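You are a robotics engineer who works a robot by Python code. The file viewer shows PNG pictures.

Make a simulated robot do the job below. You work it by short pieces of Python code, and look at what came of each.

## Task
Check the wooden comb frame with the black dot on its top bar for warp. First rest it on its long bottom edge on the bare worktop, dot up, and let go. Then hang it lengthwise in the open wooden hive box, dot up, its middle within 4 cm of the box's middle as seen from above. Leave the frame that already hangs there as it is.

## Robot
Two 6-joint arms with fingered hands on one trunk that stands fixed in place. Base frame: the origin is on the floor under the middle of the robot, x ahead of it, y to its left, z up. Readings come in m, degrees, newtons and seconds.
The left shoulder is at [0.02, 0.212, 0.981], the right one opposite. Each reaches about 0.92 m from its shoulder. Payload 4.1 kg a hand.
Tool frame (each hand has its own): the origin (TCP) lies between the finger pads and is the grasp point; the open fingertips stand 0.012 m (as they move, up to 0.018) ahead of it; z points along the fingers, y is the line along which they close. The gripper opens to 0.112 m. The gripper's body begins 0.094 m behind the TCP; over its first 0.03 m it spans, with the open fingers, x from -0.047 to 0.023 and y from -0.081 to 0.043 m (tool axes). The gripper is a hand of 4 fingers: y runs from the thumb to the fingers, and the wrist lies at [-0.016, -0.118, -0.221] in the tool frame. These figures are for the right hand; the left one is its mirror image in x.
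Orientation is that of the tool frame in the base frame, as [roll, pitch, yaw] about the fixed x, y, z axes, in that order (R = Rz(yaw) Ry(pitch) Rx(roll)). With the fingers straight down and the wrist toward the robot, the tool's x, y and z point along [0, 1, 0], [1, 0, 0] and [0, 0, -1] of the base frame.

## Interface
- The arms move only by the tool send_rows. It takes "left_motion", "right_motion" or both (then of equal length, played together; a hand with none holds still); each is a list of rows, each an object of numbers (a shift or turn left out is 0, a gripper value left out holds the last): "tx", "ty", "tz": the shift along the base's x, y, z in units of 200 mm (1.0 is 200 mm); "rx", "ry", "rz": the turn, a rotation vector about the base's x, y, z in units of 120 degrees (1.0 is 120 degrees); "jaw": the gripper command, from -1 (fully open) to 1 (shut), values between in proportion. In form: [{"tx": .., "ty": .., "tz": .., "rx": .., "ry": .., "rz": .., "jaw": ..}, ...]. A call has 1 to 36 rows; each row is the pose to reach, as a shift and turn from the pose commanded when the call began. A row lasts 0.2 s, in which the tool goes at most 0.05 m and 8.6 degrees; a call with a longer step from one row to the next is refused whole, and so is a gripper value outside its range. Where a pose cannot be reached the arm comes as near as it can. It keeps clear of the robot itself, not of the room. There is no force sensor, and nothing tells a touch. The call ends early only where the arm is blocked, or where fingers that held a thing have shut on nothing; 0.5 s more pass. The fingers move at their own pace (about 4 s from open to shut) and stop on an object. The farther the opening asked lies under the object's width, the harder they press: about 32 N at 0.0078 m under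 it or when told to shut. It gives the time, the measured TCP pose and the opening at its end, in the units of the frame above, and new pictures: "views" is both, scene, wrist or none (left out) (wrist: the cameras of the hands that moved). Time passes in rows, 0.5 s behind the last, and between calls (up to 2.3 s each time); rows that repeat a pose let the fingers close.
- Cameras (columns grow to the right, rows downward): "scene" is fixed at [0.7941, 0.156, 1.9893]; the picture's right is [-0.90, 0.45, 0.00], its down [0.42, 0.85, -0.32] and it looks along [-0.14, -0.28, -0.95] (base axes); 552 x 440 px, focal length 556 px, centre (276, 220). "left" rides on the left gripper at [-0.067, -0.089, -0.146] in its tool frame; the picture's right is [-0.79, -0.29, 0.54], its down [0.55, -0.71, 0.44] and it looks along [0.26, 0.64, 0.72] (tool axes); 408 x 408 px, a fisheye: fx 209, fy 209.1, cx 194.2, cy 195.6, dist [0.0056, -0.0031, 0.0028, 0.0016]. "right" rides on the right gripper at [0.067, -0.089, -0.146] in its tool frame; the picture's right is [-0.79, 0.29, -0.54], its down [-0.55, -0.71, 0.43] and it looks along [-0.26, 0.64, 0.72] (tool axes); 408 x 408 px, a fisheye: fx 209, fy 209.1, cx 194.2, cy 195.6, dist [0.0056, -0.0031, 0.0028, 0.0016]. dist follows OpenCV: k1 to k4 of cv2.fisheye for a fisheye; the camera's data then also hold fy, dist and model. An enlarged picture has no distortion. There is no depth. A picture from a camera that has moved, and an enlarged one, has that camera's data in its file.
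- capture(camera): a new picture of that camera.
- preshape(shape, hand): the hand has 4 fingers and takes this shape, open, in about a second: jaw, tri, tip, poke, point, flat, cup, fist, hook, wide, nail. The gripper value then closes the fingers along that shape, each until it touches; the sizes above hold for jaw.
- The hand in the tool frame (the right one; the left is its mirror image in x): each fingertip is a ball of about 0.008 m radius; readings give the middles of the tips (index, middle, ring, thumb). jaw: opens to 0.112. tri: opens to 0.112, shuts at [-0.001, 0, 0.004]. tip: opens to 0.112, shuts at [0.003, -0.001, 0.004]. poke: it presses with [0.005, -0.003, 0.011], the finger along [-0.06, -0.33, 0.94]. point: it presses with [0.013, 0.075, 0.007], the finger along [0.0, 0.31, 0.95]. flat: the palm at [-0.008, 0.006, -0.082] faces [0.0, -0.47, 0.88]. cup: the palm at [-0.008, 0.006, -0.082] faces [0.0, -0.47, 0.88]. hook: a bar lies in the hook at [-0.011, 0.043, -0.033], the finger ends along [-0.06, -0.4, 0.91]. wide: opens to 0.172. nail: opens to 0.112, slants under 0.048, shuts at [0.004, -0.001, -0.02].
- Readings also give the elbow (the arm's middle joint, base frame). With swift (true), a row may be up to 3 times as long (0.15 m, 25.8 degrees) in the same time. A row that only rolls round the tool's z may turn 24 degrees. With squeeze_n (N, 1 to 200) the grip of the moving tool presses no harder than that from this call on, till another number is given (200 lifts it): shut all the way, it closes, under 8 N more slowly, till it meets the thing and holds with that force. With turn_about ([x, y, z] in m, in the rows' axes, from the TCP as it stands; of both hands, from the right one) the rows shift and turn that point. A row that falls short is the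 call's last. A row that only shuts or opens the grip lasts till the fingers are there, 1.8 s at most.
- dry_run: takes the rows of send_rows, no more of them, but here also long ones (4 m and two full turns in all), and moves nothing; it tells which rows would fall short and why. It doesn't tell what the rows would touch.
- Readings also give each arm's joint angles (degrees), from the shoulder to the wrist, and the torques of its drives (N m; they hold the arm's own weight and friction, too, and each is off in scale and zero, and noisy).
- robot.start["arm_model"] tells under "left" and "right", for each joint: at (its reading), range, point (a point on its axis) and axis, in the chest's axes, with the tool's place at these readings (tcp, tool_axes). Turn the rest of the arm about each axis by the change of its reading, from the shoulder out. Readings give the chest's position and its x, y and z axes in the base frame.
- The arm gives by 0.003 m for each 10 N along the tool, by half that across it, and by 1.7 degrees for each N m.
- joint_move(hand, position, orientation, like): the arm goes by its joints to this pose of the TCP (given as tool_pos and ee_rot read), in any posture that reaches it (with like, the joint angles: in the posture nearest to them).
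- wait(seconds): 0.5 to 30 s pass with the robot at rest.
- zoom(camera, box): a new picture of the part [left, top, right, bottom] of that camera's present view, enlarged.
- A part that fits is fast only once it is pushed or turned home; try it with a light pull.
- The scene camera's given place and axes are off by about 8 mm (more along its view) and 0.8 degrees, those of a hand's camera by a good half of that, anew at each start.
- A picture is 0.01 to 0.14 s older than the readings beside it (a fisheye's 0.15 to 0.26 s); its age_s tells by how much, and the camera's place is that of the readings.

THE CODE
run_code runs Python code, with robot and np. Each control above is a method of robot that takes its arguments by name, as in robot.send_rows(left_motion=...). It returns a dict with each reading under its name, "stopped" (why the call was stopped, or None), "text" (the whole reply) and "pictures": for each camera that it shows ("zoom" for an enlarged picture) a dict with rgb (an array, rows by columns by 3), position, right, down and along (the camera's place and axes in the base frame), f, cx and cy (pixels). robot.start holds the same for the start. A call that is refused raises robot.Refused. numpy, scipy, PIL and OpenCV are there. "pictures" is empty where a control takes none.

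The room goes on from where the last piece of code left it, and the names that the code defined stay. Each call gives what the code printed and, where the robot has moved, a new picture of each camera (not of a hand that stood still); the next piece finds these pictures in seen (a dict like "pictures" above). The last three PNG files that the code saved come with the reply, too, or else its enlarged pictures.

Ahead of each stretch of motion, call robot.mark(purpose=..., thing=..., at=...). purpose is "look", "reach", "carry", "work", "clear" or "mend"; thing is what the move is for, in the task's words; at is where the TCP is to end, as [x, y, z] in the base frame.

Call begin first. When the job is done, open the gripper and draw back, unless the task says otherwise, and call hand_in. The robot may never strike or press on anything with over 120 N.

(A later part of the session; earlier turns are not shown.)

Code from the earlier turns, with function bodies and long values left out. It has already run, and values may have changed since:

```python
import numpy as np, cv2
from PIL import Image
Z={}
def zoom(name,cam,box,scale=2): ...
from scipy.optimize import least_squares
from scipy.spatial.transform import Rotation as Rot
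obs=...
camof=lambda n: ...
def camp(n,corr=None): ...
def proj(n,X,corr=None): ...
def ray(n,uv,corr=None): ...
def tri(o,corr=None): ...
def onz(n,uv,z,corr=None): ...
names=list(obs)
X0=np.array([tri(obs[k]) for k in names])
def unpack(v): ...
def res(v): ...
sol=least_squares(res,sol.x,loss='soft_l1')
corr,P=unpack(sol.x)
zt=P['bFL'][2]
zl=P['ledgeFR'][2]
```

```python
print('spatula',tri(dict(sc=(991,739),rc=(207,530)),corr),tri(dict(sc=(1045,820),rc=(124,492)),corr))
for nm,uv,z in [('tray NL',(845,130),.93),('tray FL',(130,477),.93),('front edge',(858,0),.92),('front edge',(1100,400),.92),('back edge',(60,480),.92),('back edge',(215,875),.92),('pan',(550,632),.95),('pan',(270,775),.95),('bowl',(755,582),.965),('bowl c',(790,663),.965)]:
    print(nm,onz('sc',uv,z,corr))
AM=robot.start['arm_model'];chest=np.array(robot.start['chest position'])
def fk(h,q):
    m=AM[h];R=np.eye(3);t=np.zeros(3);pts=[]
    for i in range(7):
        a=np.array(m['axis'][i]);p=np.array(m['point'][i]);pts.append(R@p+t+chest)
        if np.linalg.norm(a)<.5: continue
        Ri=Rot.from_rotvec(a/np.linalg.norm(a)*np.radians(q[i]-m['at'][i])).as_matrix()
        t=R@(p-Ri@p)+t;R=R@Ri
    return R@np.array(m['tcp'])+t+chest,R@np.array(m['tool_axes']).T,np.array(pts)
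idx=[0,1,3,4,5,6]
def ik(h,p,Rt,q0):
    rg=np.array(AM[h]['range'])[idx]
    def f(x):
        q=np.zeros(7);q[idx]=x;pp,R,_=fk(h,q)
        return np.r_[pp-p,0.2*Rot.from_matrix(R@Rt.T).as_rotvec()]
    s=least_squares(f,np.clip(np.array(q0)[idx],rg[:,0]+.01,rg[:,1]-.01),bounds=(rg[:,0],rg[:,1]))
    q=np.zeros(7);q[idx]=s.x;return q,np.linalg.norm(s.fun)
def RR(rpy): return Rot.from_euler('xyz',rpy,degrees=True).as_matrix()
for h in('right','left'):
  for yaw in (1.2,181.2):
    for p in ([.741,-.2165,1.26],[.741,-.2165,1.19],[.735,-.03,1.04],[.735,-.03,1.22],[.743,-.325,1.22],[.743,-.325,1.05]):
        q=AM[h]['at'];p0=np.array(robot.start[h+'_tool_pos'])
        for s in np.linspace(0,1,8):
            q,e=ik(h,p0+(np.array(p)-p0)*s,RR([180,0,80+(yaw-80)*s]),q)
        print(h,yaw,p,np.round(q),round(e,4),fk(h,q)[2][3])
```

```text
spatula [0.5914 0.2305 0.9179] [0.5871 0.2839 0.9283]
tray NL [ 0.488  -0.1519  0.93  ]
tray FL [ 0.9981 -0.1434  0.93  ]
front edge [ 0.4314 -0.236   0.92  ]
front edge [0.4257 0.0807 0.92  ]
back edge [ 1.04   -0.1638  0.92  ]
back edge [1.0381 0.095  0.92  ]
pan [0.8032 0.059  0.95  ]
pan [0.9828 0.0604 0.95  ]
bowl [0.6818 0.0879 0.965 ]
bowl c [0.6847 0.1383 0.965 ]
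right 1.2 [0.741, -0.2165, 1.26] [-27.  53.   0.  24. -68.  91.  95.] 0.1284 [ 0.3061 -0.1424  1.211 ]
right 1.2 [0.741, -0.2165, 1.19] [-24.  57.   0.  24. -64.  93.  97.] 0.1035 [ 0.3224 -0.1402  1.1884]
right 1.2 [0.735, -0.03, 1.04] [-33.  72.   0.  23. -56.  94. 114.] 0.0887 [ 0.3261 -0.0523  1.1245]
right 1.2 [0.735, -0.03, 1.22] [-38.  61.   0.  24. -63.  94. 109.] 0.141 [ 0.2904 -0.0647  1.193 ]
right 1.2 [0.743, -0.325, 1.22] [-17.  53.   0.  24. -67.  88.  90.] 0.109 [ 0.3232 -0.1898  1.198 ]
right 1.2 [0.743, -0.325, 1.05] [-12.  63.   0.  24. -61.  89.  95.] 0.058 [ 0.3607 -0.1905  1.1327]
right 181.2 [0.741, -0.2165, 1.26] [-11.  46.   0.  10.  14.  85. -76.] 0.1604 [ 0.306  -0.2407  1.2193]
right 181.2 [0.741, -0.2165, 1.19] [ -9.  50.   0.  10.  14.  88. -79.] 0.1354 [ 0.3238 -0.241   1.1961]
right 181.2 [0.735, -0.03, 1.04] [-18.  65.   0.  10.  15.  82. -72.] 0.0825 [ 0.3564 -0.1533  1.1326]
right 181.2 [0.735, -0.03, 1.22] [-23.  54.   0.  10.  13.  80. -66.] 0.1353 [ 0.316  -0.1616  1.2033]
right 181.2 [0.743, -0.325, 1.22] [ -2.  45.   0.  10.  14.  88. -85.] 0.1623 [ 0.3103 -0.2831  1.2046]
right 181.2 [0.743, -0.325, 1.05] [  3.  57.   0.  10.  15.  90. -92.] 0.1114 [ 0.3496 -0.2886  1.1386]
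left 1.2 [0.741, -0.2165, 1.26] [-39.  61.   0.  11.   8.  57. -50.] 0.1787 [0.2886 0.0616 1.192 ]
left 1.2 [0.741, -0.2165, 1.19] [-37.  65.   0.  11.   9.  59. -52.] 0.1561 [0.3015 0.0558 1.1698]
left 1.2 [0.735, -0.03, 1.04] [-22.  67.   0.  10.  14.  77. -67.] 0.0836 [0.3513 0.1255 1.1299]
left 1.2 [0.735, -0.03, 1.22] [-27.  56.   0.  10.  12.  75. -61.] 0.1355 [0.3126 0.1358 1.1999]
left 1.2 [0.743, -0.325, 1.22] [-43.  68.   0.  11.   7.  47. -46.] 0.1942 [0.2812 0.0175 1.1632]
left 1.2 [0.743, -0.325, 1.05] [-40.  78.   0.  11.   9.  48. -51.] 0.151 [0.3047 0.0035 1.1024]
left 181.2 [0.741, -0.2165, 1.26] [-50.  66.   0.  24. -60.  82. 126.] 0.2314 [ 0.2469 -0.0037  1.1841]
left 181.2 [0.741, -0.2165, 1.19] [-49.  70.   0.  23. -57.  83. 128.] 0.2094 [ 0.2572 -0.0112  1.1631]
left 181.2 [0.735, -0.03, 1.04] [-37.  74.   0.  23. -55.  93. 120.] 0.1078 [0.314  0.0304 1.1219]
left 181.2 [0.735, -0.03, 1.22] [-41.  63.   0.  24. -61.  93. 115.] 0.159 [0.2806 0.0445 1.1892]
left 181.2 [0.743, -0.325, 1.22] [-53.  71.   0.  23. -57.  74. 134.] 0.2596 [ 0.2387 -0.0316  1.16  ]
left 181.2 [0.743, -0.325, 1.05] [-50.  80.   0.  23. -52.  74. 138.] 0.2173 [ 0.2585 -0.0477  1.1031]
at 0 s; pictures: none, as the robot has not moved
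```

```python
yawF=np.arctan2(P['nailF'][1]-P['nailN'][1],P['nailF'][0]-P['nailN'][0]);print(np.degrees(yawF))
def Rg(t,sgn,yaw=yawF,roll=0):
    t=np.radians(t);z=np.array([np.sin(t),0,-np.cos(t)]);y=np.array([0,sgn,0.]);x=np.cross(y,z)
    return Rot.from_euler('z',yaw).as_matrix()@Rot.from_euler('x',roll,degrees=True).as_matrix()@np.array([x,y,z]).T
from scipy.spatial.transform import Slerp
h='right'
for sgn in (1,-1):
  for t in (25,30,35,40,45,50):
    for p in ([.741,-.2165,1.24],[.741,-.2165,1.195],[.735,-.04,1.22],[.735,-.04,1.045],[.743,-.325,1.22],[.743,-.325,1.055]):
        q=AM[h]['at'];p0=np.array(robot.start[h+'_tool_pos']);sl=Slerp([0,1],Rot.from_matrix([RR(robot.start[h+'_ee_rot']),Rg(t,sgn)]))
        for s in np.linspace(0,1,8):
            q,e=ik(h,p0+(np.array(p)-p0)*s,sl(s).as_matrix(),q)
        print(sgn,t,p,np.round(q),round(e,4),fk(h,q)[2][3],fk(h,q)[2][5])
```

```text
41   1.1987] [ 0.5587 -0.3199  1.3426]
1 30 [0.735, -0.04, 1.22] [-24.  53.   0.  11.   7.  72. -82.] 0.0646 [ 0.3108 -0.1544  1.2083] [ 0.556  -0.1649  1.361 ]
1 30 [0.735, -0.04, 1.045] [-18.  65.   0.  10.  11.  74. -88.] 0.0117 [ 0.3535 -0.1511  1.138 ] [ 0.6242 -0.1607  1.237 ]
1 30 [0.743, -0.325, 1.22] [  -0.   46.    0.    9.   17.   80. -101.] 0.0906 [ 0.3108 -0.2894  1.2018] [ 0.5302 -0.4044  1.348 ]
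1 30 [0.743, -0.325, 1.055] [   5.   56.    0.    8.   21.   83. -107.] 0.0423 [ 0.3481 -0.301   1.135 ] [ 0.5895 -0.4233  1.2314]
1 35 [0.741, -0.2165, 1.24] [-10.  47.   0.  10.  14.  77. -96.] 0.069 [ 0.3107 -0.24    1.2136] [ 0.5406 -0.3181  1.3688]
1 35 [0.741, -0.2165, 1.195] [ -9.  49.   0.  10.  15.  78. -97.] 0.0531 [ 0.3224 -0.2422  1.1979] [ 0.5591 -0.3218  1.3412]
1 35 [0.735, -0.04, 1.22] [-24.  53.   0.  11.   7.  70. -84.] 0.0527 [ 0.3107 -0.1534  1.2082] [ 0.5561 -0.1632  1.3608]
1 35 [0.735, -0.04, 1.045] [-18.  63.   0.  15.  12.  70. -91.] 0.0 [ 0.3492 -0.1567  1.1489] [ 0.6241 -0.1605  1.2358]
1 35 [0.743, -0.325, 1.22] [   0.   46.    0.    9.   19.   79. -104.] 0.079 [ 0.3113 -0.2915  1.2003] [ 0.5305 -0.4077  1.3456]
1 35 [0.743, -0.325, 1.055] [   6.   57.    0.    8.   23.   82. -110.] 0.031 [ 0.3483 -0.3044  1.1327] [ 0.589  -0.4284  1.2276]
1 40 [0.741, -0.2165, 1.24] [-10.  47.   0.  10.  15.  76. -98.] 0.0571 [ 0.3114 -0.2412  1.2126] [ 0.5414 -0.32    1.3671]
1 40 [0.741, -0.2165, 1.195] [  -8.   49.    0.    9.   16.   77. -100.] 0.0413 [ 0.3231 -0.2437  1.1967] [ 0.5598 -0.3243  1.3392]
1 40 [0.735, -0.04, 1.22] [-24.  53.   0.  11.   6.  69. -87.] 0.0407 [ 0.3109 -0.1527  1.2078] [ 0.5565 -0.1619  1.3601]
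1 40 [0.735, -0.04, 1.045] [-18.  53.   0.  38.  14.  53. -97.] 0.0 [ 0.3219 -0.1842  1.1992] [ 0.6079 -0.1608  1.2252]
1 40 [0.743, -0.325, 1.22] [   1.   46.    0.    8.   20.   78. -106.] 0.0675 [ 0.312  -0.294   1.1985] [ 0.531  -0.4115  1.3425]
1 40 [0.743, -0.325, 1.055] [   7.   57.    0.    8.   25.   82. -114.] 0.02 [ 0.3485 -0.3081  1.1299] [ 0.5886 -0.4341  1.223 ]
1 45 [0.741, -0.2165, 1.24] [ -10.   47.    0.    9.   16.   75. -101.] 0.0453 [ 0.3123 -0.2428  1.2112] [ 0.5424 -0.3225  1.3647]
1 45 [0.741, -0.2165, 1.195] [  -8.   50.    0.    9.   17.   76. -103.] 0.0296 [ 0.324  -0.2456  1.1952] [ 0.5608 -0.3273  1.3366]
1 45 [0.735, -0.04, 1.22] [-24.  53.   0.  11.   7.  67. -89.] 0.0288 [ 0.3113 -0.1523  1.2071] [ 0.5572 -0.1612  1.359 ]
1 45 [0.735, -0.04, 1.045] [ -18.   49.    0.   49.   16.   43. -103.] 0.0 [ 0.3072 -0.1968  1.2193] [ 0.5927 -0.1611  1.2133]
1 45 [0.743, -0.325, 1.22] [   1.   46.    0.    8.   22.   77. -109.] 0.0562 [ 0.3128 -0.2969  1.1963] [ 0.5317 -0.4158  1.3389]
1 45 [0.743, -0.325, 1.055] [   8.   57.    0.    7.   27.   81. -117.] 0.0093 [ 0.3487 -0.3124  1.1265] [ 0.5883 -0.4404  1.2174]
1 50 [0.741, -0.2165, 1.24] [  -9.   47.    0.    9.   17.   73. -104.] 0.0337 [ 0.3135 -0.2447  1.2095] [ 0.5437 -0.3256  1.3618]
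1 50 [0.741, -0.2165, 1.195] [  -7.   50.    0.    9.   19.   75. -106.] 0.0181 [ 0.3251 -0.248   1.1932] [ 0.5619 -0.331   1.3333]
1 50 [0.735, -0.04, 1.22] [-24.  54.   0.  11.   7.  66. -92.] 0.0169 [ 0.312  -0.1522  1.2062] [ 0.5583 -0.161   1.3573]
1 50 [0.735, -0.04, 1.045] [ -18.   46.    0.   57.   20.   34. -110.] 0.0 [ 0.2966 -0.2059  1.2319] [ 0.5786 -0.1614  1.2   ]
1 50 [0.743, -0.325, 1.22] [   2.   46.    0.    8.   24.   76. -113.] 0.0451 [ 0.3138 -0.3001  1.1936] [ 0.5326 -0.4205  1.3345]
1 50 [0.743, -0.325, 1.055] [   9.   54.    0.   15.   30.   76. -123.] 0.0 [ 0.3377 -0.3226  1.1425] [ 0.5866 -0.4465  1.21  ]
-1 25 [0.741, -0.2165, 1.24] [-26.  54.   0.  24. -67.  85. 109.] 0.061 [ 0.3101 -0.1443  1.2066] [ 0.551  -0.1121  1.3774]
-1 25 [0.741, -0.2165, 1.195] [-25.  57.   0.  24. -65.  86. 110.] 0.0451 [ 0.3207 -0.142   1.1914] [ 0.5699 -0.1095  1.3497]
-1 25 [0.735, -0.04, 1.22] [-38.  61.   0.  24. -67.  88. 121.] 0.0792 [ 0.2926 -0.0641  1.1898] [0.5235 0.0344 1.3487]
-1 25 [0.735, -0.04, 1.045] [-33.  73.   0.  24. -63.  89. 128.] 0.0294 [ 0.326  -0.0481  1.1201] [0.5838 0.0581 1.2219]
-1 25 [0.743, -0.325, 1.22] [-17.  52.   0.  24. -64.  80. 103.] 0.0498 [ 0.321  -0.1962  1.2015] [ 0.5675 -0.2083  1.3667]
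-1 25 [0.743, -0.325, 1.055] [-12.  59.   0.  31. -61.  80. 111.] 0.0 [ 0.3512 -0.2023  1.1533] [ 0.6322 -0.209   1.2486]
-1 30 [0.741, -0.2165, 1.24] [-26.  54.   0.  24. -67.  83. 112.] 0.049 [ 0.3104 -0.1442  1.206 ] [ 0.5515 -0.1114  1.3766]
-1 30 [0.741, -0.2165, 1.195] [-24.  57.   0.  24. -66.  85. 113.] 0.033 [ 0.321  -0.1416  1.1908] [ 0.5704 -0.1083  1.3487]
-1 30 [0.735, -0.04, 1.22] [-38.  62.   0.  24. -68.  87. 124.] 0.0676 [ 0.2931 -0.0626  1.1881] [0.5238 0.0382 1.346 ]
-1 30 [0.735, -0.04, 1.045] [-33.  73.   0.  24. -64.  88. 131.] 0.0183 [ 0.3259 -0.0457  1.1174] [0.5831 0.0639 1.2176]
-1 30 [0.743, -0.325, 1.22] [-16.  52.   0.  24. -64.  79. 105.] 0.0378 [ 0.3211 -0.197   1.2014] [ 0.5677 -0.2096  1.3664]
-1 30 [0.743, -0.325, 1.055] [-11.  50.   0.  53. -66.  70. 126.] 0.0 [ 0.3217 -0.2288  1.2003] [ 0.6157 -0.2093  1.2384]
-1 35 [0.741, -0.2165, 1.24] [-26.  54.   0.  24. -68.  82. 115.] 0.037 [ 0.311  -0.1438  1.2052] [ 0.5523 -0.1101  1.3753]
-1 35 [0.741, -0.2165, 1.195] [-24.  57.   0.  24. -67.  83. 116.] 0.0211 [ 0.3216 -0.141   1.1898] [ 0.5712 -0.1065  1.3472]
-1 35 [0.735, -0.04, 1.22] [-38.  62.   0.  24. -70.  86. 127.] 0.0562 [ 0.2937 -0.0609  1.186 ] [0.5242 0.0424 1.3427]
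-1 35 [0.735, -0.04, 1.045] [-34.  74.   0.  24. -66.  87. 134.] 0.0075 [ 0.3259 -0.0431  1.1141] [0.5824 0.0703 1.2122]
-1 35 [0.743, -0.325, 1.22] [-16.  52.   0.  24. -65.  78. 108.] 0.0258 [ 0.3214 -0.1975  1.2011] [ 0.5683 -0.2104  1.3657]
-1 35 [0.743, -0.325, 1.055] [-10.  45.   0.  65. -72.  64. 137.] 0.0 [ 0.3049 -0.2435  1.2203] [ 0.6002 -0.2096  1.2268]
-1 40 [0.741, -0.2165, 1.24] [-26.  54.   0.  24. -69.  81. 118.] 0.0251 [ 0.3118 -0.1432  1.204 ] [ 0.5534 -0.1083  1.3734]
-1 40 [0.741, -0.2165, 1.195] [-24.  57.   0.  24. -67.  82. 119.] 0.0092 [ 0.3223 -0.1402  1.1885] [ 0.5722 -0.1041  1.3451]
-1 40 [0.735, -0.04, 1.22] [-38.  63.   0.  24. -72.  85. 130.] 0.0449 [ 0.2945 -0.059   1.1835] [0.5248 0.0472 1.3388]
-1 40 [0.735, -0.04, 1.045] [-34.  69.   0.  38. -69.  83. 146.] 0.0 [ 0.319  -0.0587  1.145 ] [0.5778 0.0751 1.2039]
-1 40 [0.743, -0.325, 1.22] [-16.  52.   0.  24. -65.  76. 111.] 0.0138 [ 0.3219 -0.1979  1.2004] [ 0.5691 -0.2107  1.3645]
-1 40 [0.743, -0.325, 1.055] [ -9.  42.   0.  74. -79.  59. 148.] 0.0 [ 0.2923 -0.2553  1.2327] [ 0.5858 -0.2099  1.2139]
-1 45 [0.741, -0.2165, 1.24] [-26.  55.   0.  24. -70.  80. 121.] 0.0133 [ 0.3128 -0.1424  1.2025] [ 0.5549 -0.1057  1.371 ]
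-1 45 [0.741, -0.2165, 1.195] [-24.  52.   0.  37. -70.  78. 129.] 0.0 [ 0.3073 -0.1576  1.2135] [ 0.5705 -0.1016  1.3398]
-1 45 [0.735, -0.04, 1.22] [-38.  63.   0.  25. -73.  84. 133.] 0.0339 [ 0.2955 -0.0569  1.1805] [0.5256 0.0525 1.334 ]
-1 45 [0.735, -0.04, 1.045] [-33.  63.   0.  54. -74.  78. 158.] 0.0 [ 0.3097 -0.078   1.1755] [0.5645 0.0749 1.1898]
-1 45 [0.743, -0.325, 1.22] [-16.  52.   0.  24. -66.  75. 114.] 0.0018 [ 0.3227 -0.198   1.1994] [ 0.5704 -0.2103  1.3629]
-1 45 [0.743, -0.325, 1.055] [ -8.  40.   0.  81. -87.  55. 159.] 0.0 [ 0.2829 -0.2657  1.2406] [ 0.5725 -0.2101  1.1998]
-1 50 [0.741, -0.2165, 1.24] [-26.  55.   0.  25. -71.  78. 124.] 0.0017 [ 0.314  -0.1412  1.2004] [ 0.5566 -0.1025  1.3679]
-1 50 [0.741, -0.2165, 1.195] [-24.  45.   0.  55. -76.  71. 143.] 0.0 [ 0.2841 -0.1833  1.2436] [ 0.5585 -0.1019  1.3246]
-1 50 [0.735, -0.04, 1.22] [-38.  64.   0.  25. -75.  83. 137.] 0.0233 [ 0.2968 -0.0546  1.177 ] [0.5266 0.0584 1.3283]
-1 50 [0.735, -0.04, 1.045] [-33.  60.   0.  63. -80.  75. 169.] 0.0 [ 0.3047 -0.0895  1.1899] [0.5525 0.0746 1.1746]
-1 50 [0.743, -0.325, 1.22] [-15.  41.   0.  50. -73.  65. 132.] 0.0 [ 0.2828 -0.2319  1.2455] [ 0.5605 -0.2104  1.3496]
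-1 50 [0.743, -0.325, 1.055] [ -7.  38.   0.  87. -95.  53. 170.] 0.0 [ 0.2763 -0.2749  1.2451] [ 0.5605 -0.2104  1.1846]
at 0 s; pictures: none, as the robot has not moved
```

```python
ax=np.array([np.cos(yawF),np.sin(yawF),0]);ay=np.array([-ax[1],ax[0],0]);az=np.array([0,0,1.])
C0=(P['nailN']+P['nailF'])/2;print('frame top centre',C0)
def onplane(n,uv,p0,nrm,corr=None):
    c,d=ray(n,uv,corr);return c+d*((p0-c)@nrm)/(d@nrm)
loc=lambda X:np.array([ax,ay,az])@(X-C0)
for n,uv in [('ra',(510,205)),('ra',(577,234)),('ra',(492,188)),('ra',(591,244)),('ra',(486,206))]: print('top',loc(onz(n,uv,C0[2],corr)))
for n,uv in [('lb',(528,401)),('lb',(520,356)),('lb',(610,655)),('lb',(617,670)),('sa',(604,445)),('sb',(331,502)),('sb',(430,597))]: print('side',loc(onplane(n,uv,C0+ay*.012,ay,corr)))
BC=np.mean([P[k] for k in('bNL','bNR','bFR','bFL')],0);print('box',BC,loc(BC))
cmd=dict(p=np.array(robot.start['right_tool_pos']),R=RR(robot.start['right_ee_rot']))
def row(p,R,jaw=None):
    d=(np.array(p)-cmd['p'])/.2;r=np.degrees(Rot.from_matrix(R@cmd['R'].T).as_rotvec())/120
    o=dict(tx=d[0],ty=d[1],tz=d[2],rx=r[0],ry=r[1],rz=r[2])
    if jaw is not None:o['jaw']=jaw
    return {k:float(v) for k,v in o.items()}
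for t in (46,48,50):
    R=Rg(t,-1)
    W=[[.68,-.218,1.25],[.742,-.2166,1.196],[.742,-.2166,1.212],[.72,-.19,1.222],[.70,-.12,1.22],[.70,-.06,1.16],[.70,-.06,1.045],[.70,-.09,1.22],[.72,-.28,1.225],[.744,-.3255,1.215],[.744,-.3255,1.055]]
    print(t,robot.dry_run(right_motion=[row(w,R) for w in W])['text'])
```

```text
frame top centre [ 0.7415 -0.2165  1.2049]
top [-0.2107  0.0109  0.    ]
top [-0.2069 -0.0113  0.    ]
top [-0.2082  0.0174  0.    ]
top [-0.2076 -0.0165  0.    ]
top [-0.2162  0.0175  0.    ]
side [-0.1987  0.012  -0.0169]
side [-0.201   0.012  -0.0007]
side [-0.2065  0.012  -0.1313]
side [-0.2085  0.012  -0.1392]
side [-0.2058  0.012  -0.0169]
side [ 0.2046  0.012  -0.0177]
side [ 0.2065  0.012  -0.1357]
box [ 0.7433 -0.3255  1.0685] [-0.0004 -0.109  -0.1364]
46 right hand would fall short: row 3, 6, 7, 8 (row 3: the arm is stretched; short by 0.007 m and 0.0 degrees; another posture of the arm reaches the last pose)
right fingertips at the last pose, as now bent (base frame): [[0.758, -0.389, 1.06], [0.742, -0.39, 1.044], [0.723, -0.39, 1.03], [0.746, -0.262, 1.053]]
48 right hand would fall short: row 6, 7, 8 (row 6: the arm would meet the other arm; short by 0.009 m and 0.0 degrees; another posture of the arm reaches the last pose)
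right fingertips at the last pose, as now bent (base frame): [[0.758, -0.389, 1.061], [0.742, -0.39, 1.044], [0.724, -0.39, 1.029], [0.746, -0.262, 1.053]]
50 right hand would fall short: row 6, 7, 8 (row 6: the arm would meet the other arm; short by 0.009 m and 0.0 degrees; another posture of the arm reaches the last pose)
right fingertips at the last pose, as now bent (base frame): [[0.757, -0.389, 1.061], [0.743, -0.39, 1.044], [0.725, -0.39, 1.029], [0.746, -0.262, 1.053]]
at 0 s; pictures: scene
```

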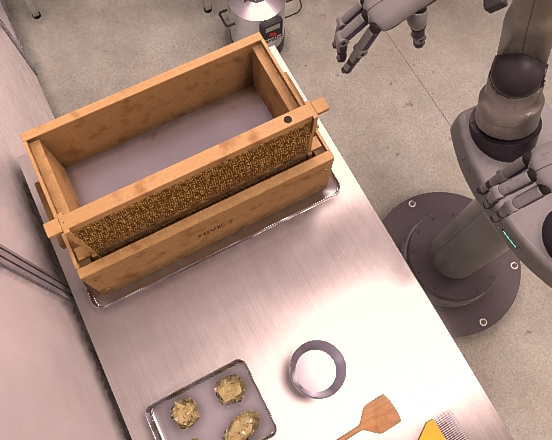

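```python
R=Rg(48.5,-1)
for x,y in [(.70,-.075),(.70,-.085),(.73,-.06),(.73,-.07),(.73,-.08),(.75,-.06),(.75,-.07)]:
    W=[[.68,-.218,1.25],[.742,-.2166,1.196],[.742,-.2166,1.214],[.725,-.19,1.222],[.715,-.125,1.218],[(x+.715)/2,y-.02,1.17],[x,y-.005,1.1],[x,y,1.047],[x,y-.005,1.1],[(x+.715)/2,y-.02,1.17],[.715,-.125,1.22],[.73,-.28,1.225],[.744,-.3255,1.215],[.744,-.3255,1.055],[.69,-.3255,1.11],[.6,-.3255,1.2]]
    print(x,y,robot.dry_run(right_motion=[row(w,R) for w in W])['text'].split('\n')[0])
```

```text
0.7 -0.075 right hand would fall short: row 8 (row 8: joint 6 at its end (1 is at the shoulder); short by 0.01 m and 0.0 degrees; another posture of the arm reaches the last pose)
0.7 -0.085 right hand would fall short: row 8 (row 8: joint 6 at its end (1 is at the shoulder); short by 0.01 m and 1.0 degrees; another posture of the arm reaches the last pose)
0.73 -0.06 every row is in reach
0.73 -0.07 every row is in reach
0.73 -0.08 every row is in reach
0.75 -0.06 every row is in reach
0.75 -0.07 every row is in reach
at 0 s; pictures: scene
```

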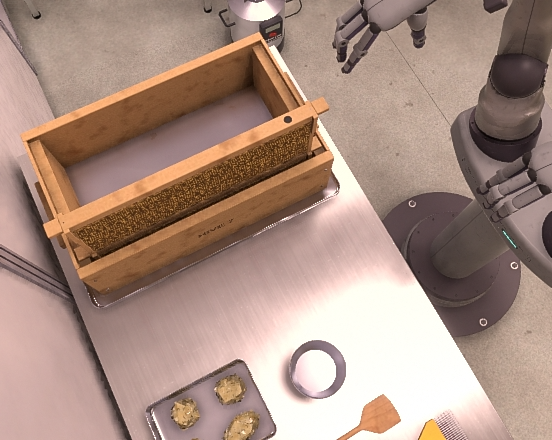

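```python
from scipy.interpolate import PchipInterpolator, CubicSpline
RG=Rg(48.5,-1);tz=RG[:,2]
jw=lambda w:1-2*w/.112
ease=lambda s:(1-np.cos(np.pi*np.clip(s,0,1)))/2
def curve(W,n,e=ease):
    W=np.array([cmd['p']]+list(W));u=np.r_[0,np.cumsum(np.linalg.norm(np.diff(W,axis=0),axis=1))];f=PchipInterpolator(u/u[-1],W)
    return [f(e((i+1)/n)) for i in range(n)]
def send(ps,Rs=None,jaws=None,**kw):
    n=len(ps);Rs=Rs if Rs is not None else [cmd['R']]*n;jaws=jaws if jaws is not None else [None]*n
    r=robot.send_rows(right_motion=[row(p,R,j) for p,R,j in zip(ps,Rs,jaws)],**kw)
    if r['stopped'] is None: cmd['p']=np.array(ps[-1]);cmd['R']=Rs[-1]
    print('stopped',r['stopped']);print('\n'.join(l for l in r['text'].split('\n') if not l.startswith(('left','chest'))))
    print('cmd',cmd['p'],'rot err',np.degrees(Rot.from_matrix(RR(r['right_ee_rot'])@cmd['R'].T).as_rotvec()))
    return r
G=C0+np.array([0.001,0,-.008])
pre=G-0.055*tz
n=17
ps=curve([[.53,-.228,1.285],pre-0.045*tz,pre],n)
sl=Slerp([0,1],Rot.from_matrix([cmd['R'],RG]))
def trap(s,a=.25):
    s=np.clip(s,0,1);v=1/(1-a)
    return v*s*s/(2*a) if s<a else (1-v*(1-s)**2/(2*a) if s>1-a else v*(s-a/2))
n=20;ps=curve([[.53,-.228,1.285],pre-0.045*tz,pre],n,lambda s:ease(s**1.2))
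Rs=[sl(trap((i+1)/15,.2)).as_matrix() for i in range(n)]
tips=np.array(robot.start['right_fingertips']+[[-.052,0,-.08],[-.052,.08,-.04],[-.052,-.07,-.14]])
for p,R in zip(ps,Rs):
    L=np.array([loc(p+R@t) for t in tips]);d=np.linalg.norm(np.maximum(np.abs(L-[0,0,-.07])-[.238,.0175,.07],0),axis=1);print(p,d.round(3))
print(robot.dry_run(right_motion=[row(p,R) for p,R in zip(ps,Rs)])['text'])
```

```text
[ 0.3944 -0.2418  1.2418] [0.056 0.064 0.079 0.177 0.176 0.111 0.262]
[ 0.3968 -0.2415  1.2432] [0.057 0.066 0.082 0.173 0.178 0.116 0.263]
[ 0.4017 -0.241   1.2459] [0.058 0.069 0.086 0.167 0.18  0.123 0.264]
[ 0.4094 -0.2401  1.2501] [0.061 0.072 0.09  0.156 0.182 0.13  0.263]
[ 0.4201 -0.2389  1.2556] [0.066 0.076 0.092 0.143 0.181 0.136 0.261]
[ 0.434  -0.2373  1.2622] [0.073 0.08  0.093 0.127 0.177 0.14  0.255]
[ 0.451  -0.2355  1.2692] [0.081 0.084 0.094 0.111 0.171 0.141 0.246]
[ 0.4709 -0.2335  1.2759] [0.09  0.089 0.094 0.095 0.162 0.14  0.235]
[ 0.4933 -0.2313  1.2814] [0.097 0.093 0.094 0.082 0.15  0.136 0.22 ]
[ 0.5178 -0.2291  1.2846] [0.101 0.095 0.092 0.078 0.136 0.129 0.202]
[ 0.5441 -0.2268  1.2847] [0.101 0.093 0.088 0.081 0.119 0.12  0.182]
[ 0.5723 -0.2244  1.2828] [0.099 0.089 0.081 0.084 0.103 0.109 0.161]
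[ 0.6008 -0.222   1.2791] [0.094 0.082 0.073 0.084 0.092 0.097 0.145]
[ 0.6275 -0.22    1.2741] [0.089 0.076 0.066 0.082 0.084 0.087 0.134]
[ 0.6507 -0.2187  1.2683] [0.083 0.071 0.061 0.078 0.078 0.081 0.128]
[ 0.6695 -0.218   1.2624] [0.078 0.066 0.057 0.073 0.072 0.077 0.123]
[ 0.6836 -0.2176  1.2527] [0.07  0.06  0.052 0.066 0.062 0.072 0.114]
[ 0.6934 -0.2174  1.2424] [0.063 0.054 0.048 0.06  0.052 0.067 0.105]
[ 0.6993 -0.2174  1.2356] [0.058 0.051 0.047 0.056 0.045 0.065 0.1  ]
[ 0.7013 -0.2173  1.2333] [0.057 0.05  0.047 0.055 0.043 0.065 0.098]
every row is in reach
right fingertips at the last pose, as now bent (base frame): [[0.715, -0.28, 1.239], [0.7, -0.282, 1.222], [0.681, -0.282, 1.207], [0.703, -0.154, 1.232]]
at 0 s; pictures: scene
```

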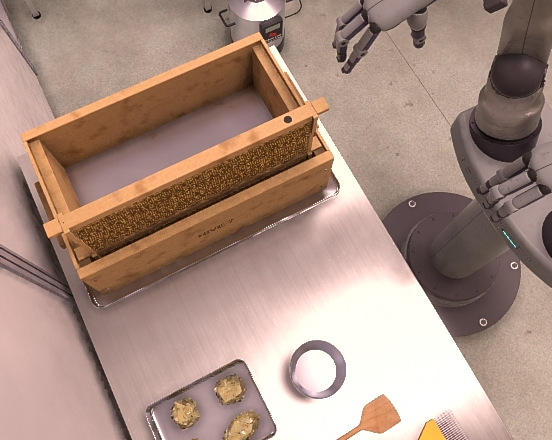

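```python
robot.mark(purpose='reach',thing='comb frame with the black dot',at=G.tolist())
r=send(ps,Rs,[-1+(jw(.075)+1)*min(1,(i+1)/16) for i in range(n)],views='both')
Z['q0']=None
def zoomq(name,cam,box): return zoom(name,cam,box)
zoom('qa','right',[60,60,340,340]);zoom('sd','scene',[30,40,350,295]);zoom('lc','left',[170,0,310,120])
```

```text
stopped None
clock: 4.4
right_tool_pos: [0.703, -0.219, 1.2315]
right_ee_rot: [179.9, -48.4, 1.2]
right_grip_width: 0.0757
right_shape: jaw
right_fingertips: [[0.0093, 0.0451, 0.0054], [-0.0114, 0.0448, 0.0038], [-0.0316, 0.0456, 0.0002], [0.0008, -0.0463, 0.0046]]
right_joint angles: [-26.7, 39.6, 0.0, 57.3, -74.0, 75.8, 139.9]
right_joint torques: [-6.54, -16.86, -0.31, -6.26, -1.98, -0.44, -0.05]
right_elbow: [0.2575, -0.1907, 1.2683]
right joints allow a turn about the tool's z of: [10.0, -90.0]
cmd [ 0.7013 -0.2173  1.2333] rot err [-0.0684  0.0986 -0.0346]
at 4 s; pictures: scene, right, qa.png, sd.png, lc.png
```

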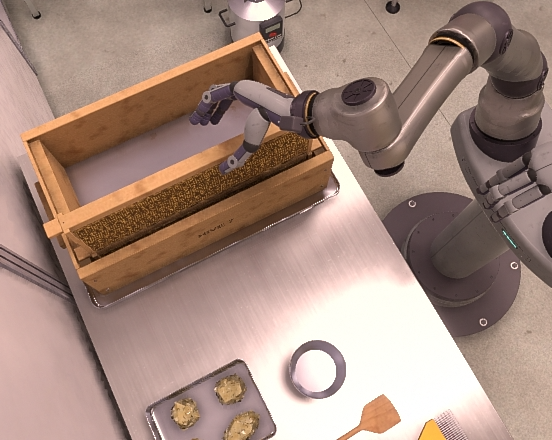

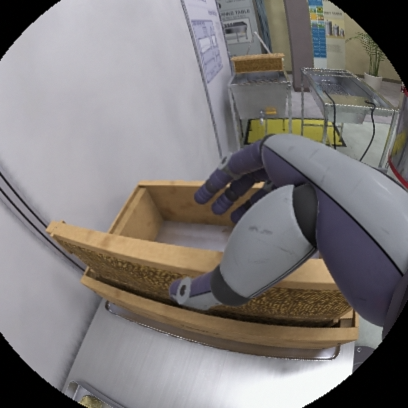

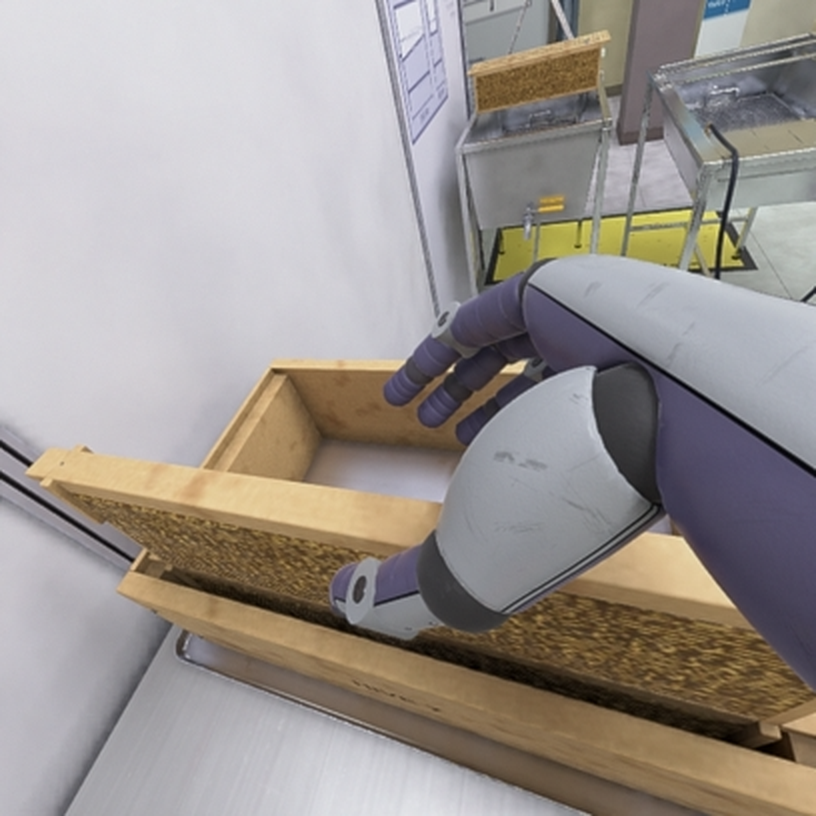

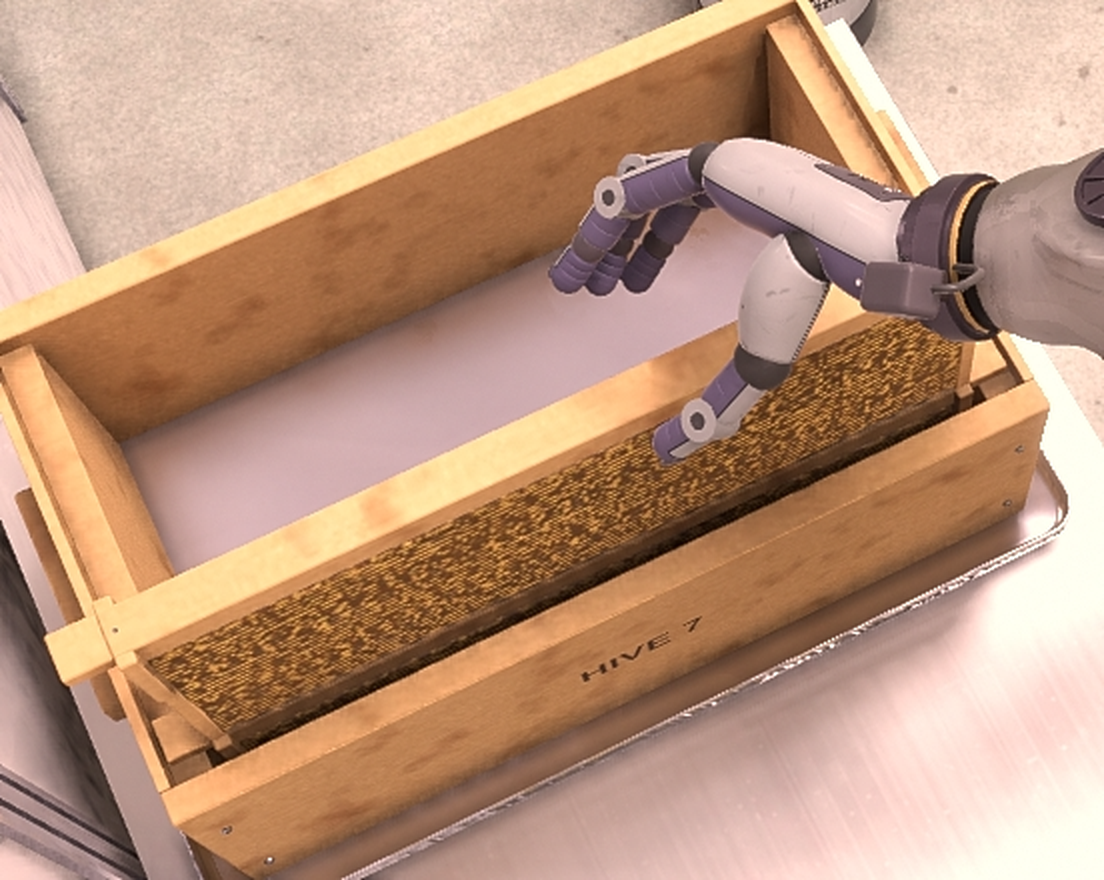

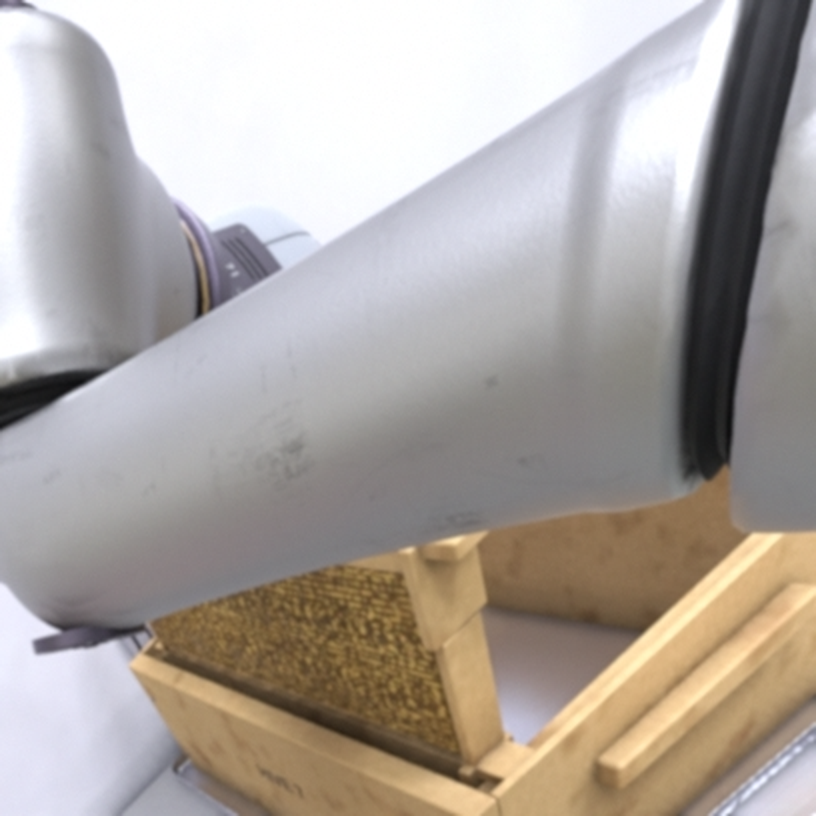

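```python
del Z['q0']
camof=lambda n:'r' if n[0]=='q' else n[0]
zoom('qb','right',[35,170,165,320]);zoom('qc','right',[270,270,390,380])
for n in('qb','qc'):
    for k in names:
        uv=proj(n,P[k],corr)
        if (uv>0).all() and (uv<816).all(): print(n,k,uv.round(1))
Rm=RR(r['right_ee_rot'])
for t in r['right_fingertips']:
    X=np.array(r['right_tool_pos'])+Rm@t;print('tip',proj('sd',X,corr),proj('qa',X,corr),proj('qa',X))
q=r['right_joint angles']
for p in (pre,G,[.735,-.065,1.049],[.744,-.3255,1.06]):
    q,e=ik('right',p,RG,q);print(p,q.round(),e);print(fk('right',q)[2][3:])
```

```text
qb nailF [285.4 256.2]
qb bFR [695.6  58.7]
qb bFL [391.2 500.7]
qb scrFT [465.1 541.4]
qb inFR [791.4 210.1]
qb earFL [213.1 276.2]
qb earFR [263.2 225.2]
qb ledgeFR [719.2  89.2]
qc dot [238.2  24.6]
qc nailN [433.6  56.2]
qc bNL [406.2 328. ]
qc scrNT [306.4 314.8]
qc scrNB [241.6 312.3]
qc botNL [255.2 317.8]
qc earNL [628.6 137.2]
qc earNR [563.6  39.2]
qc jNL [381.1 263.4]
tip [562.8345 285.3278] [390.4752 394.4445] [386.3227 394.2423]
tip [597.4173 287.8646] [424.6474 415.9121] [419.0068 415.0119]
tip [631.666  285.5886] [459.784  433.0005] [452.6442 431.5879]
tip [666.1051 453.8742] [339.8758 592.4806] [337.0621 580.5062]
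[ 0.7013 -0.2173  1.2333] [-27.  39.   0.  58. -74.  76. 140.] 1.0012410454452716e-13
[[ 0.2552 -0.1902  1.2703]
 [ 0.3388 -0.1591  1.3083]
 [ 0.5223 -0.1026  1.3676]
 [ 0.565  -0.144   1.3305]]
[ 0.7425 -0.2165  1.1969] [-24.  47.   0.  49. -74.  73. 138.] 9.443069185311959e-12
[[ 0.2919 -0.1749  1.2344]
 [ 0.3771 -0.1484  1.2723]
 [ 0.5635 -0.1018  1.3311]
 [ 0.6062 -0.1432  1.2941]]
[0.735, -0.065, 1.049] [-31.  57.   0.  66. -80.  74. 167.] 6.114777815686639e-12
[[ 0.3035 -0.1069  1.2007]
 [ 0.3847 -0.0539  1.2006]
 [ 0.556   0.0497  1.1832]
 [ 0.5986  0.0084  1.1462]]
[0.744, -0.3255, 1.06] [ -7.  39.   0.  84. -92.  54. 165.] 1.893076231854741e-08
[[ 0.2778 -0.2714  1.2444]
 [ 0.3723 -0.2536  1.2319]
 [ 0.565  -0.2108  1.1942]
 [ 0.6076 -0.2521  1.1572]]
at 4 s; pictures: qb.png, qc.png
```

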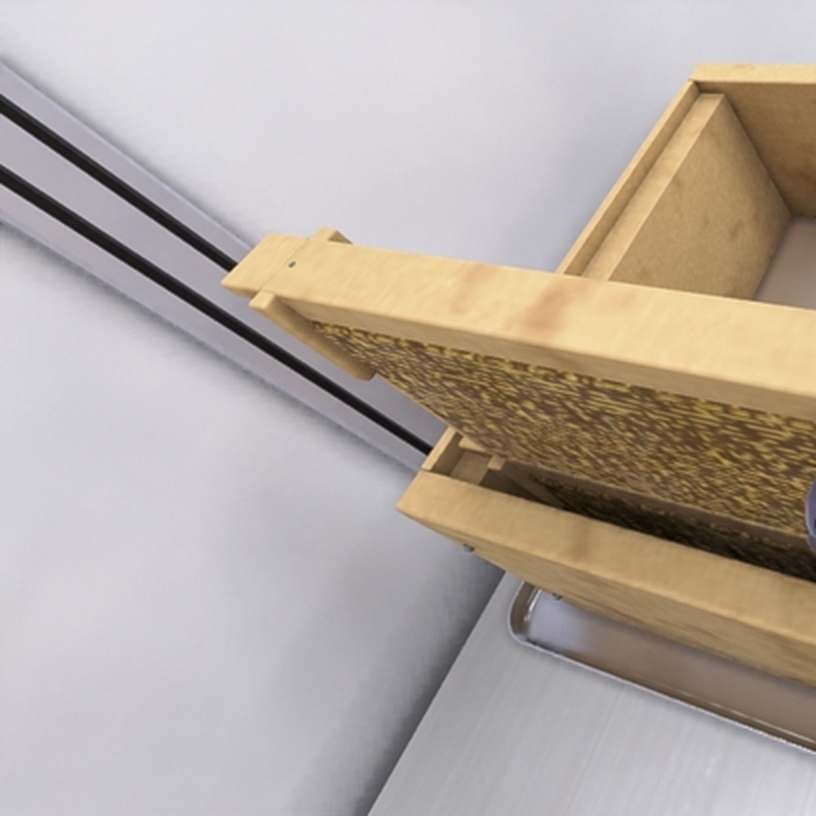

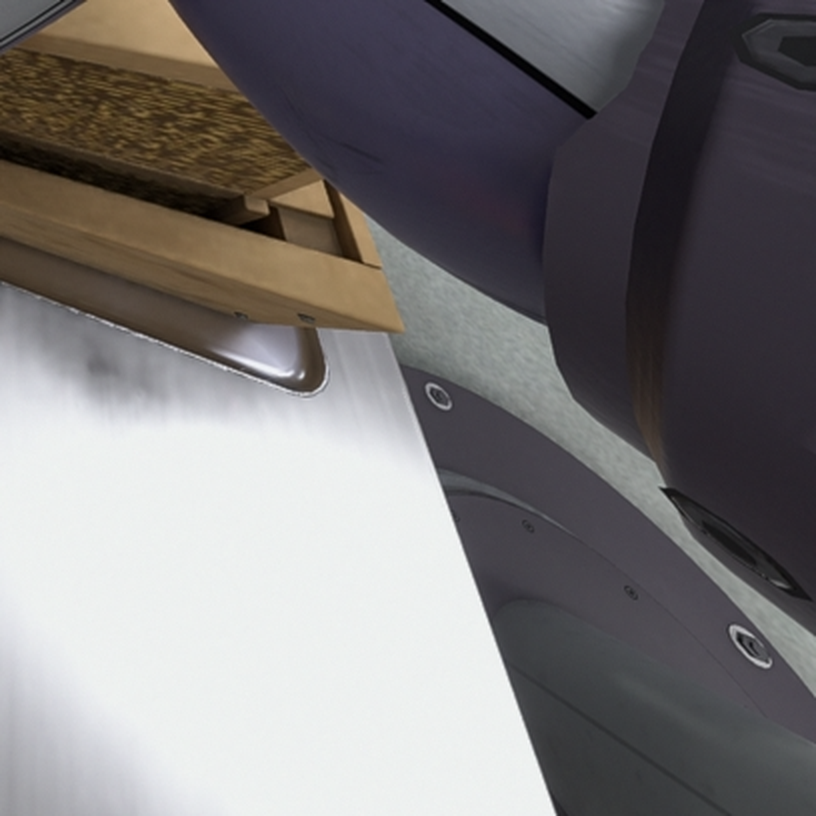

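```python
def fkT(h,q):
    m=AM[h];R=np.eye(3);t=np.zeros(3);out=[]
    for i in range(7):
        a=np.array(m['axis'][i]);p=np.array(m['point'][i]);o=dict(p=R@p+t+chest,a=R@a)
        if np.linalg.norm(a)>.5:
            Ri=Rot.from_rotvec(a/np.linalg.norm(a)*np.radians(q[i]-m['at'][i])).as_matrix();t=R@(p-Ri@p)+t;R=R@Ri
        o['R']=R.copy();o['t']=t+chest;out.append(o)
    return out
T=fkT('right',r['right_joint angles']);print(T[5]['p'],T[5]['a'])
zoom('se','scene',[290,20,500,190])
zoom('ld','left',[90,0,330,170])
for s in (-.06,-.04,0,.04,.08,.1,.12,.14,.16,.18):
    X=T[5]['p']+T[5]['a']*s;print(s,X,proj('se',X,corr),proj('ld',X,corr))
Image.fromarray(robot.capture(camera='left')['pictures']['left']['rgb']).resize((816,816)).save('l.png')
```

```text
[ 0.5237 -0.1027  1.3669] [-0.2271  0.5098 -0.8298]
-0.06 [ 0.5374 -0.1332  1.4167] [331.7636 306.8484] [149.0466 133.2435]
-0.04 [ 0.5328 -0.123   1.4001] [359.3771 372.3909] [158.2854 183.0619]
0 [ 0.5237 -0.1027  1.3669] [411.4339 495.9515] [173.9965 267.7803]
0.04 [ 0.5147 -0.0823  1.3337] [459.6535 610.404 ] [186.8556 337.1206]
0.08 [ 0.5056 -0.0619  1.3005] [504.445  716.7197] [197.5749 394.9217]
0.1 [ 0.501  -0.0517  1.2839] [525.6675 767.0927] [202.2922 420.3592]
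0.12 [ 0.4965 -0.0415  1.2673] [546.1615 815.7366] [206.6473 443.8427]
0.14 [ 0.492  -0.0313  1.2507] [565.9638 862.7388] [210.6801 465.589 ]
0.16 [ 0.4874 -0.0211  1.2341] [585.109  908.1812] [214.4253 485.784 ]
0.18 [ 0.4829 -0.0109  1.2175] [603.6292 952.1401] [217.9125 504.588 ]
at 4 s; pictures: se.png, ld.png, l.png
```

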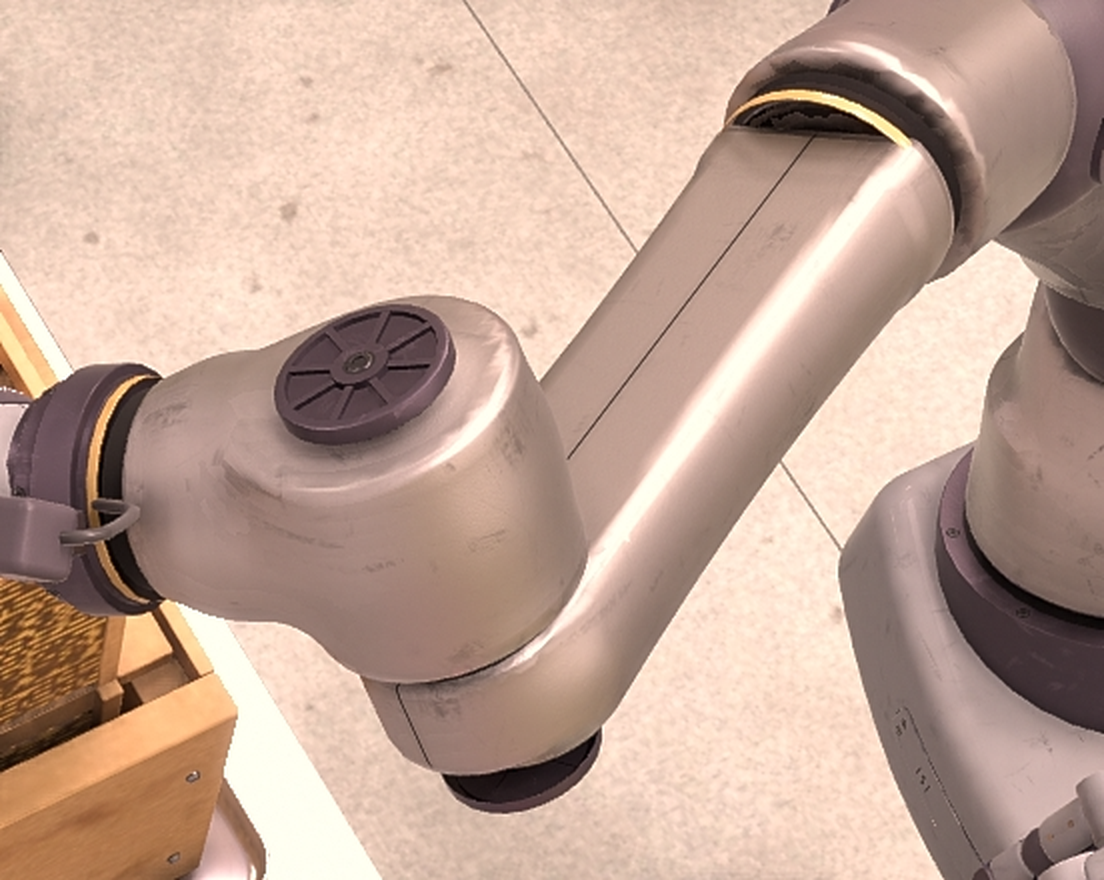

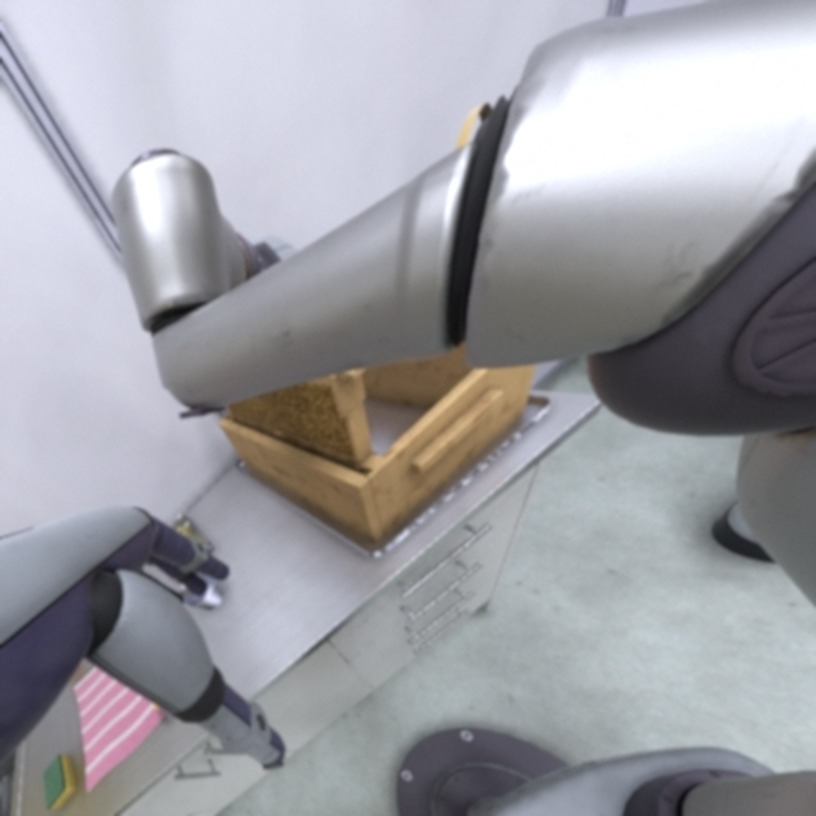

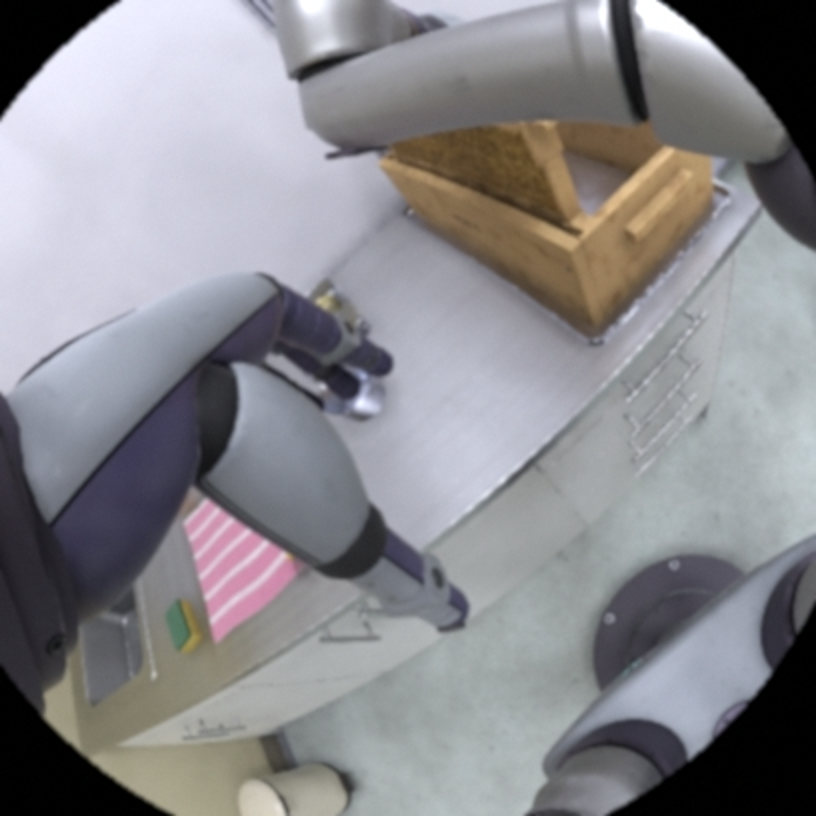

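```python
for k,uv in dict(nailF=(291.5,264.5),bFR=(697,64),bFL=(396,508),scrFT=(468,548),inFR=(793,217),earFL=(220,284),earFR=(269,234),ledgeFR=(723,95)).items(): obs[k]['qb']=uv
for k,uv in dict(bNL=(405,332),scrNT=(306,319),scrNB=(241,316),jNL=(380,268)).items(): obs[k]['qc']=uv
sol=least_squares(res,sol.x,loss='soft_l1')
corr,P=unpack(sol.x);print(corr)
for k in names: print(k,P[k],{n:np.round(proj(n,P[k],corr)-uv,1).tolist() for n,uv in obs[k].items()})
print((P['nailN']+P['nailF'])/2,np.degrees(np.arctan2(*(P['nailF']-P['nailN'])[[1,0]])))
print(Z['qb']['position'],np.array(r['right_tool_pos'])+Rm@[.067,-.089,-.146], fk('right',r['right_joint angles'])[0])
print(Z['ra']['position'],np.array(robot.start['right_tool_pos'])+RR(robot.start['right_ee_rot'])@[.067,-.089,-.146], fk('right',robot.start['right_joint angles'])[0])
```

```text
{'s': array([ 0.0043, -0.0007, -0.0076,  0.003 , -0.0088,  0.0088]), 'r': array([-0.0029, -0.0004,  0.0092,  0.0047,  0.0086, -0.0047]), 'l': array([-0.0001,  0.0026, -0.0007,  0.0028,  0.0055, -0.0031])}
dot [ 0.5752 -0.2184  1.2013] {'sa': [-0.6, -0.4], 'ra': [-0.2, 0.5], 'rb': [-0.5, 0.1], 'lb': [-0.5, 0.0], 'la': [0.3, -0.1]}
nailN [ 0.5333 -0.2193  1.2012] {'sa': [-0.4, 0.0], 'ra': [-0.2, 0.1], 'rb': [-0.4, 0.5], 'lb': [-0.4, -0.5]}
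nailF [ 0.9548 -0.2102  1.2007] {'sb': [-0.0, -0.8], 'rb': [-1.1, -0.1], 'lb': [-0.8, -1.0], 'qb': [-0.3, -0.1]}
bNL [ 0.4944 -0.1767  1.0628] {'sa': [2.5, 1.7], 'ra': [3.8, -0.5], 'lb': [1.2, -1.4], 'la': [-0.9, -0.1], 'qc': [-0.2, 0.6]}
bNR [ 0.5024 -0.4835  1.0631] {'sa': [-0.1, -0.1], 'la': [0.1, 0.4]}
bFR [ 0.9978 -0.471   1.0634] {'sb': [-0.8, -0.9], 'rb': [-2.1, 0.3], 'lb': [0.1, 1.6], 'qb': [0.7, -0.0]}
bFL [ 0.9908 -0.1656  1.063 ] {'sb': [0.7, 0.3], 'rb': [0.5, -0.0], 'lb': [-0.7, 0.0], 'qb': [-0.3, -0.8]}
scrNT [ 0.51   -0.1743  1.0241] {'sa': [0.2, 0.3], 'ra': [2.0, -0.1], 'lb': [0.2, 0.7], 'qc': [0.2, 0.5]}
scrNB [ 0.5098 -0.1744  0.9442] {'sa': [0.1, 0.9], 'ra': [1.1, -0.0], 'qc': [0.3, 0.2]}
scrFT [ 0.9759 -0.1641  1.0241] {'sb': [0.1, 0.6], 'rb': [-0.5, -0.8], 'lb': [0.6, -0.7], 'qb': [0.5, -0.5]}
botNL [ 0.4945 -0.177   0.915 ] {'sa': [-0.4, -1.5], 'ra': [-2.4, -1.0], 'la': [0.6, 0.2]}
inFR [ 0.9704 -0.4547  0.9158] {'sb': [-0.2, 0.5], 'ra': [-0.1, -0.5], 'rb': [-1.3, 1.2], 'qb': [0.3, -2.0]}
earNL [ 0.5043 -0.2087  1.199 ] {'sa': [-0.0, 0.3], 'ra': [-0.2, 0.1], 'lb': [0.1, -0.3]}
earNR [ 0.5049 -0.2308  1.2004] {'sa': [0.4, -0.1], 'ra': [0.9, -0.8], 'lb': [0.5, 1.0]}
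earFL [ 0.9826 -0.1979  1.1999] {'sb': [-0.2, -0.7], 'rb': [-0.9, 0.3], 'qb': [-0.4, 0.1]}
earFR [ 0.9832 -0.2208  1.2002] {'sb': [0.3, 0.5], 'rb': [0.0, 0.2], 'qb': [-0.1, -0.6]}
jNL [ 0.4954 -0.1949  1.0632] {'sa': [-0.9, -1.1], 'ra': [0.4, 0.4], 'lb': [-0.6, 0.9], 'qc': [0.1, 0.6]}
ledgeFR [ 0.9717 -0.4519  1.053 ] {'sb': [0.4, 0.6], 'rb': [0.8, 0.8], 'lb': [0.2, -0.2], 'qb': [-1.2, -0.2]}
[ 0.7441 -0.2148  1.2009] 1.243507946571526
[ 0.6352 -0.1306  1.3793] [ 0.6366 -0.1311  1.3784] [ 0.7022 -0.218   1.2324]
[ 0.318  -0.1618  1.3875] [ 0.3166 -0.1618  1.3876] [ 0.3949 -0.2417  1.2408]
at 4 s; pictures: none, as the robot has not moved
```

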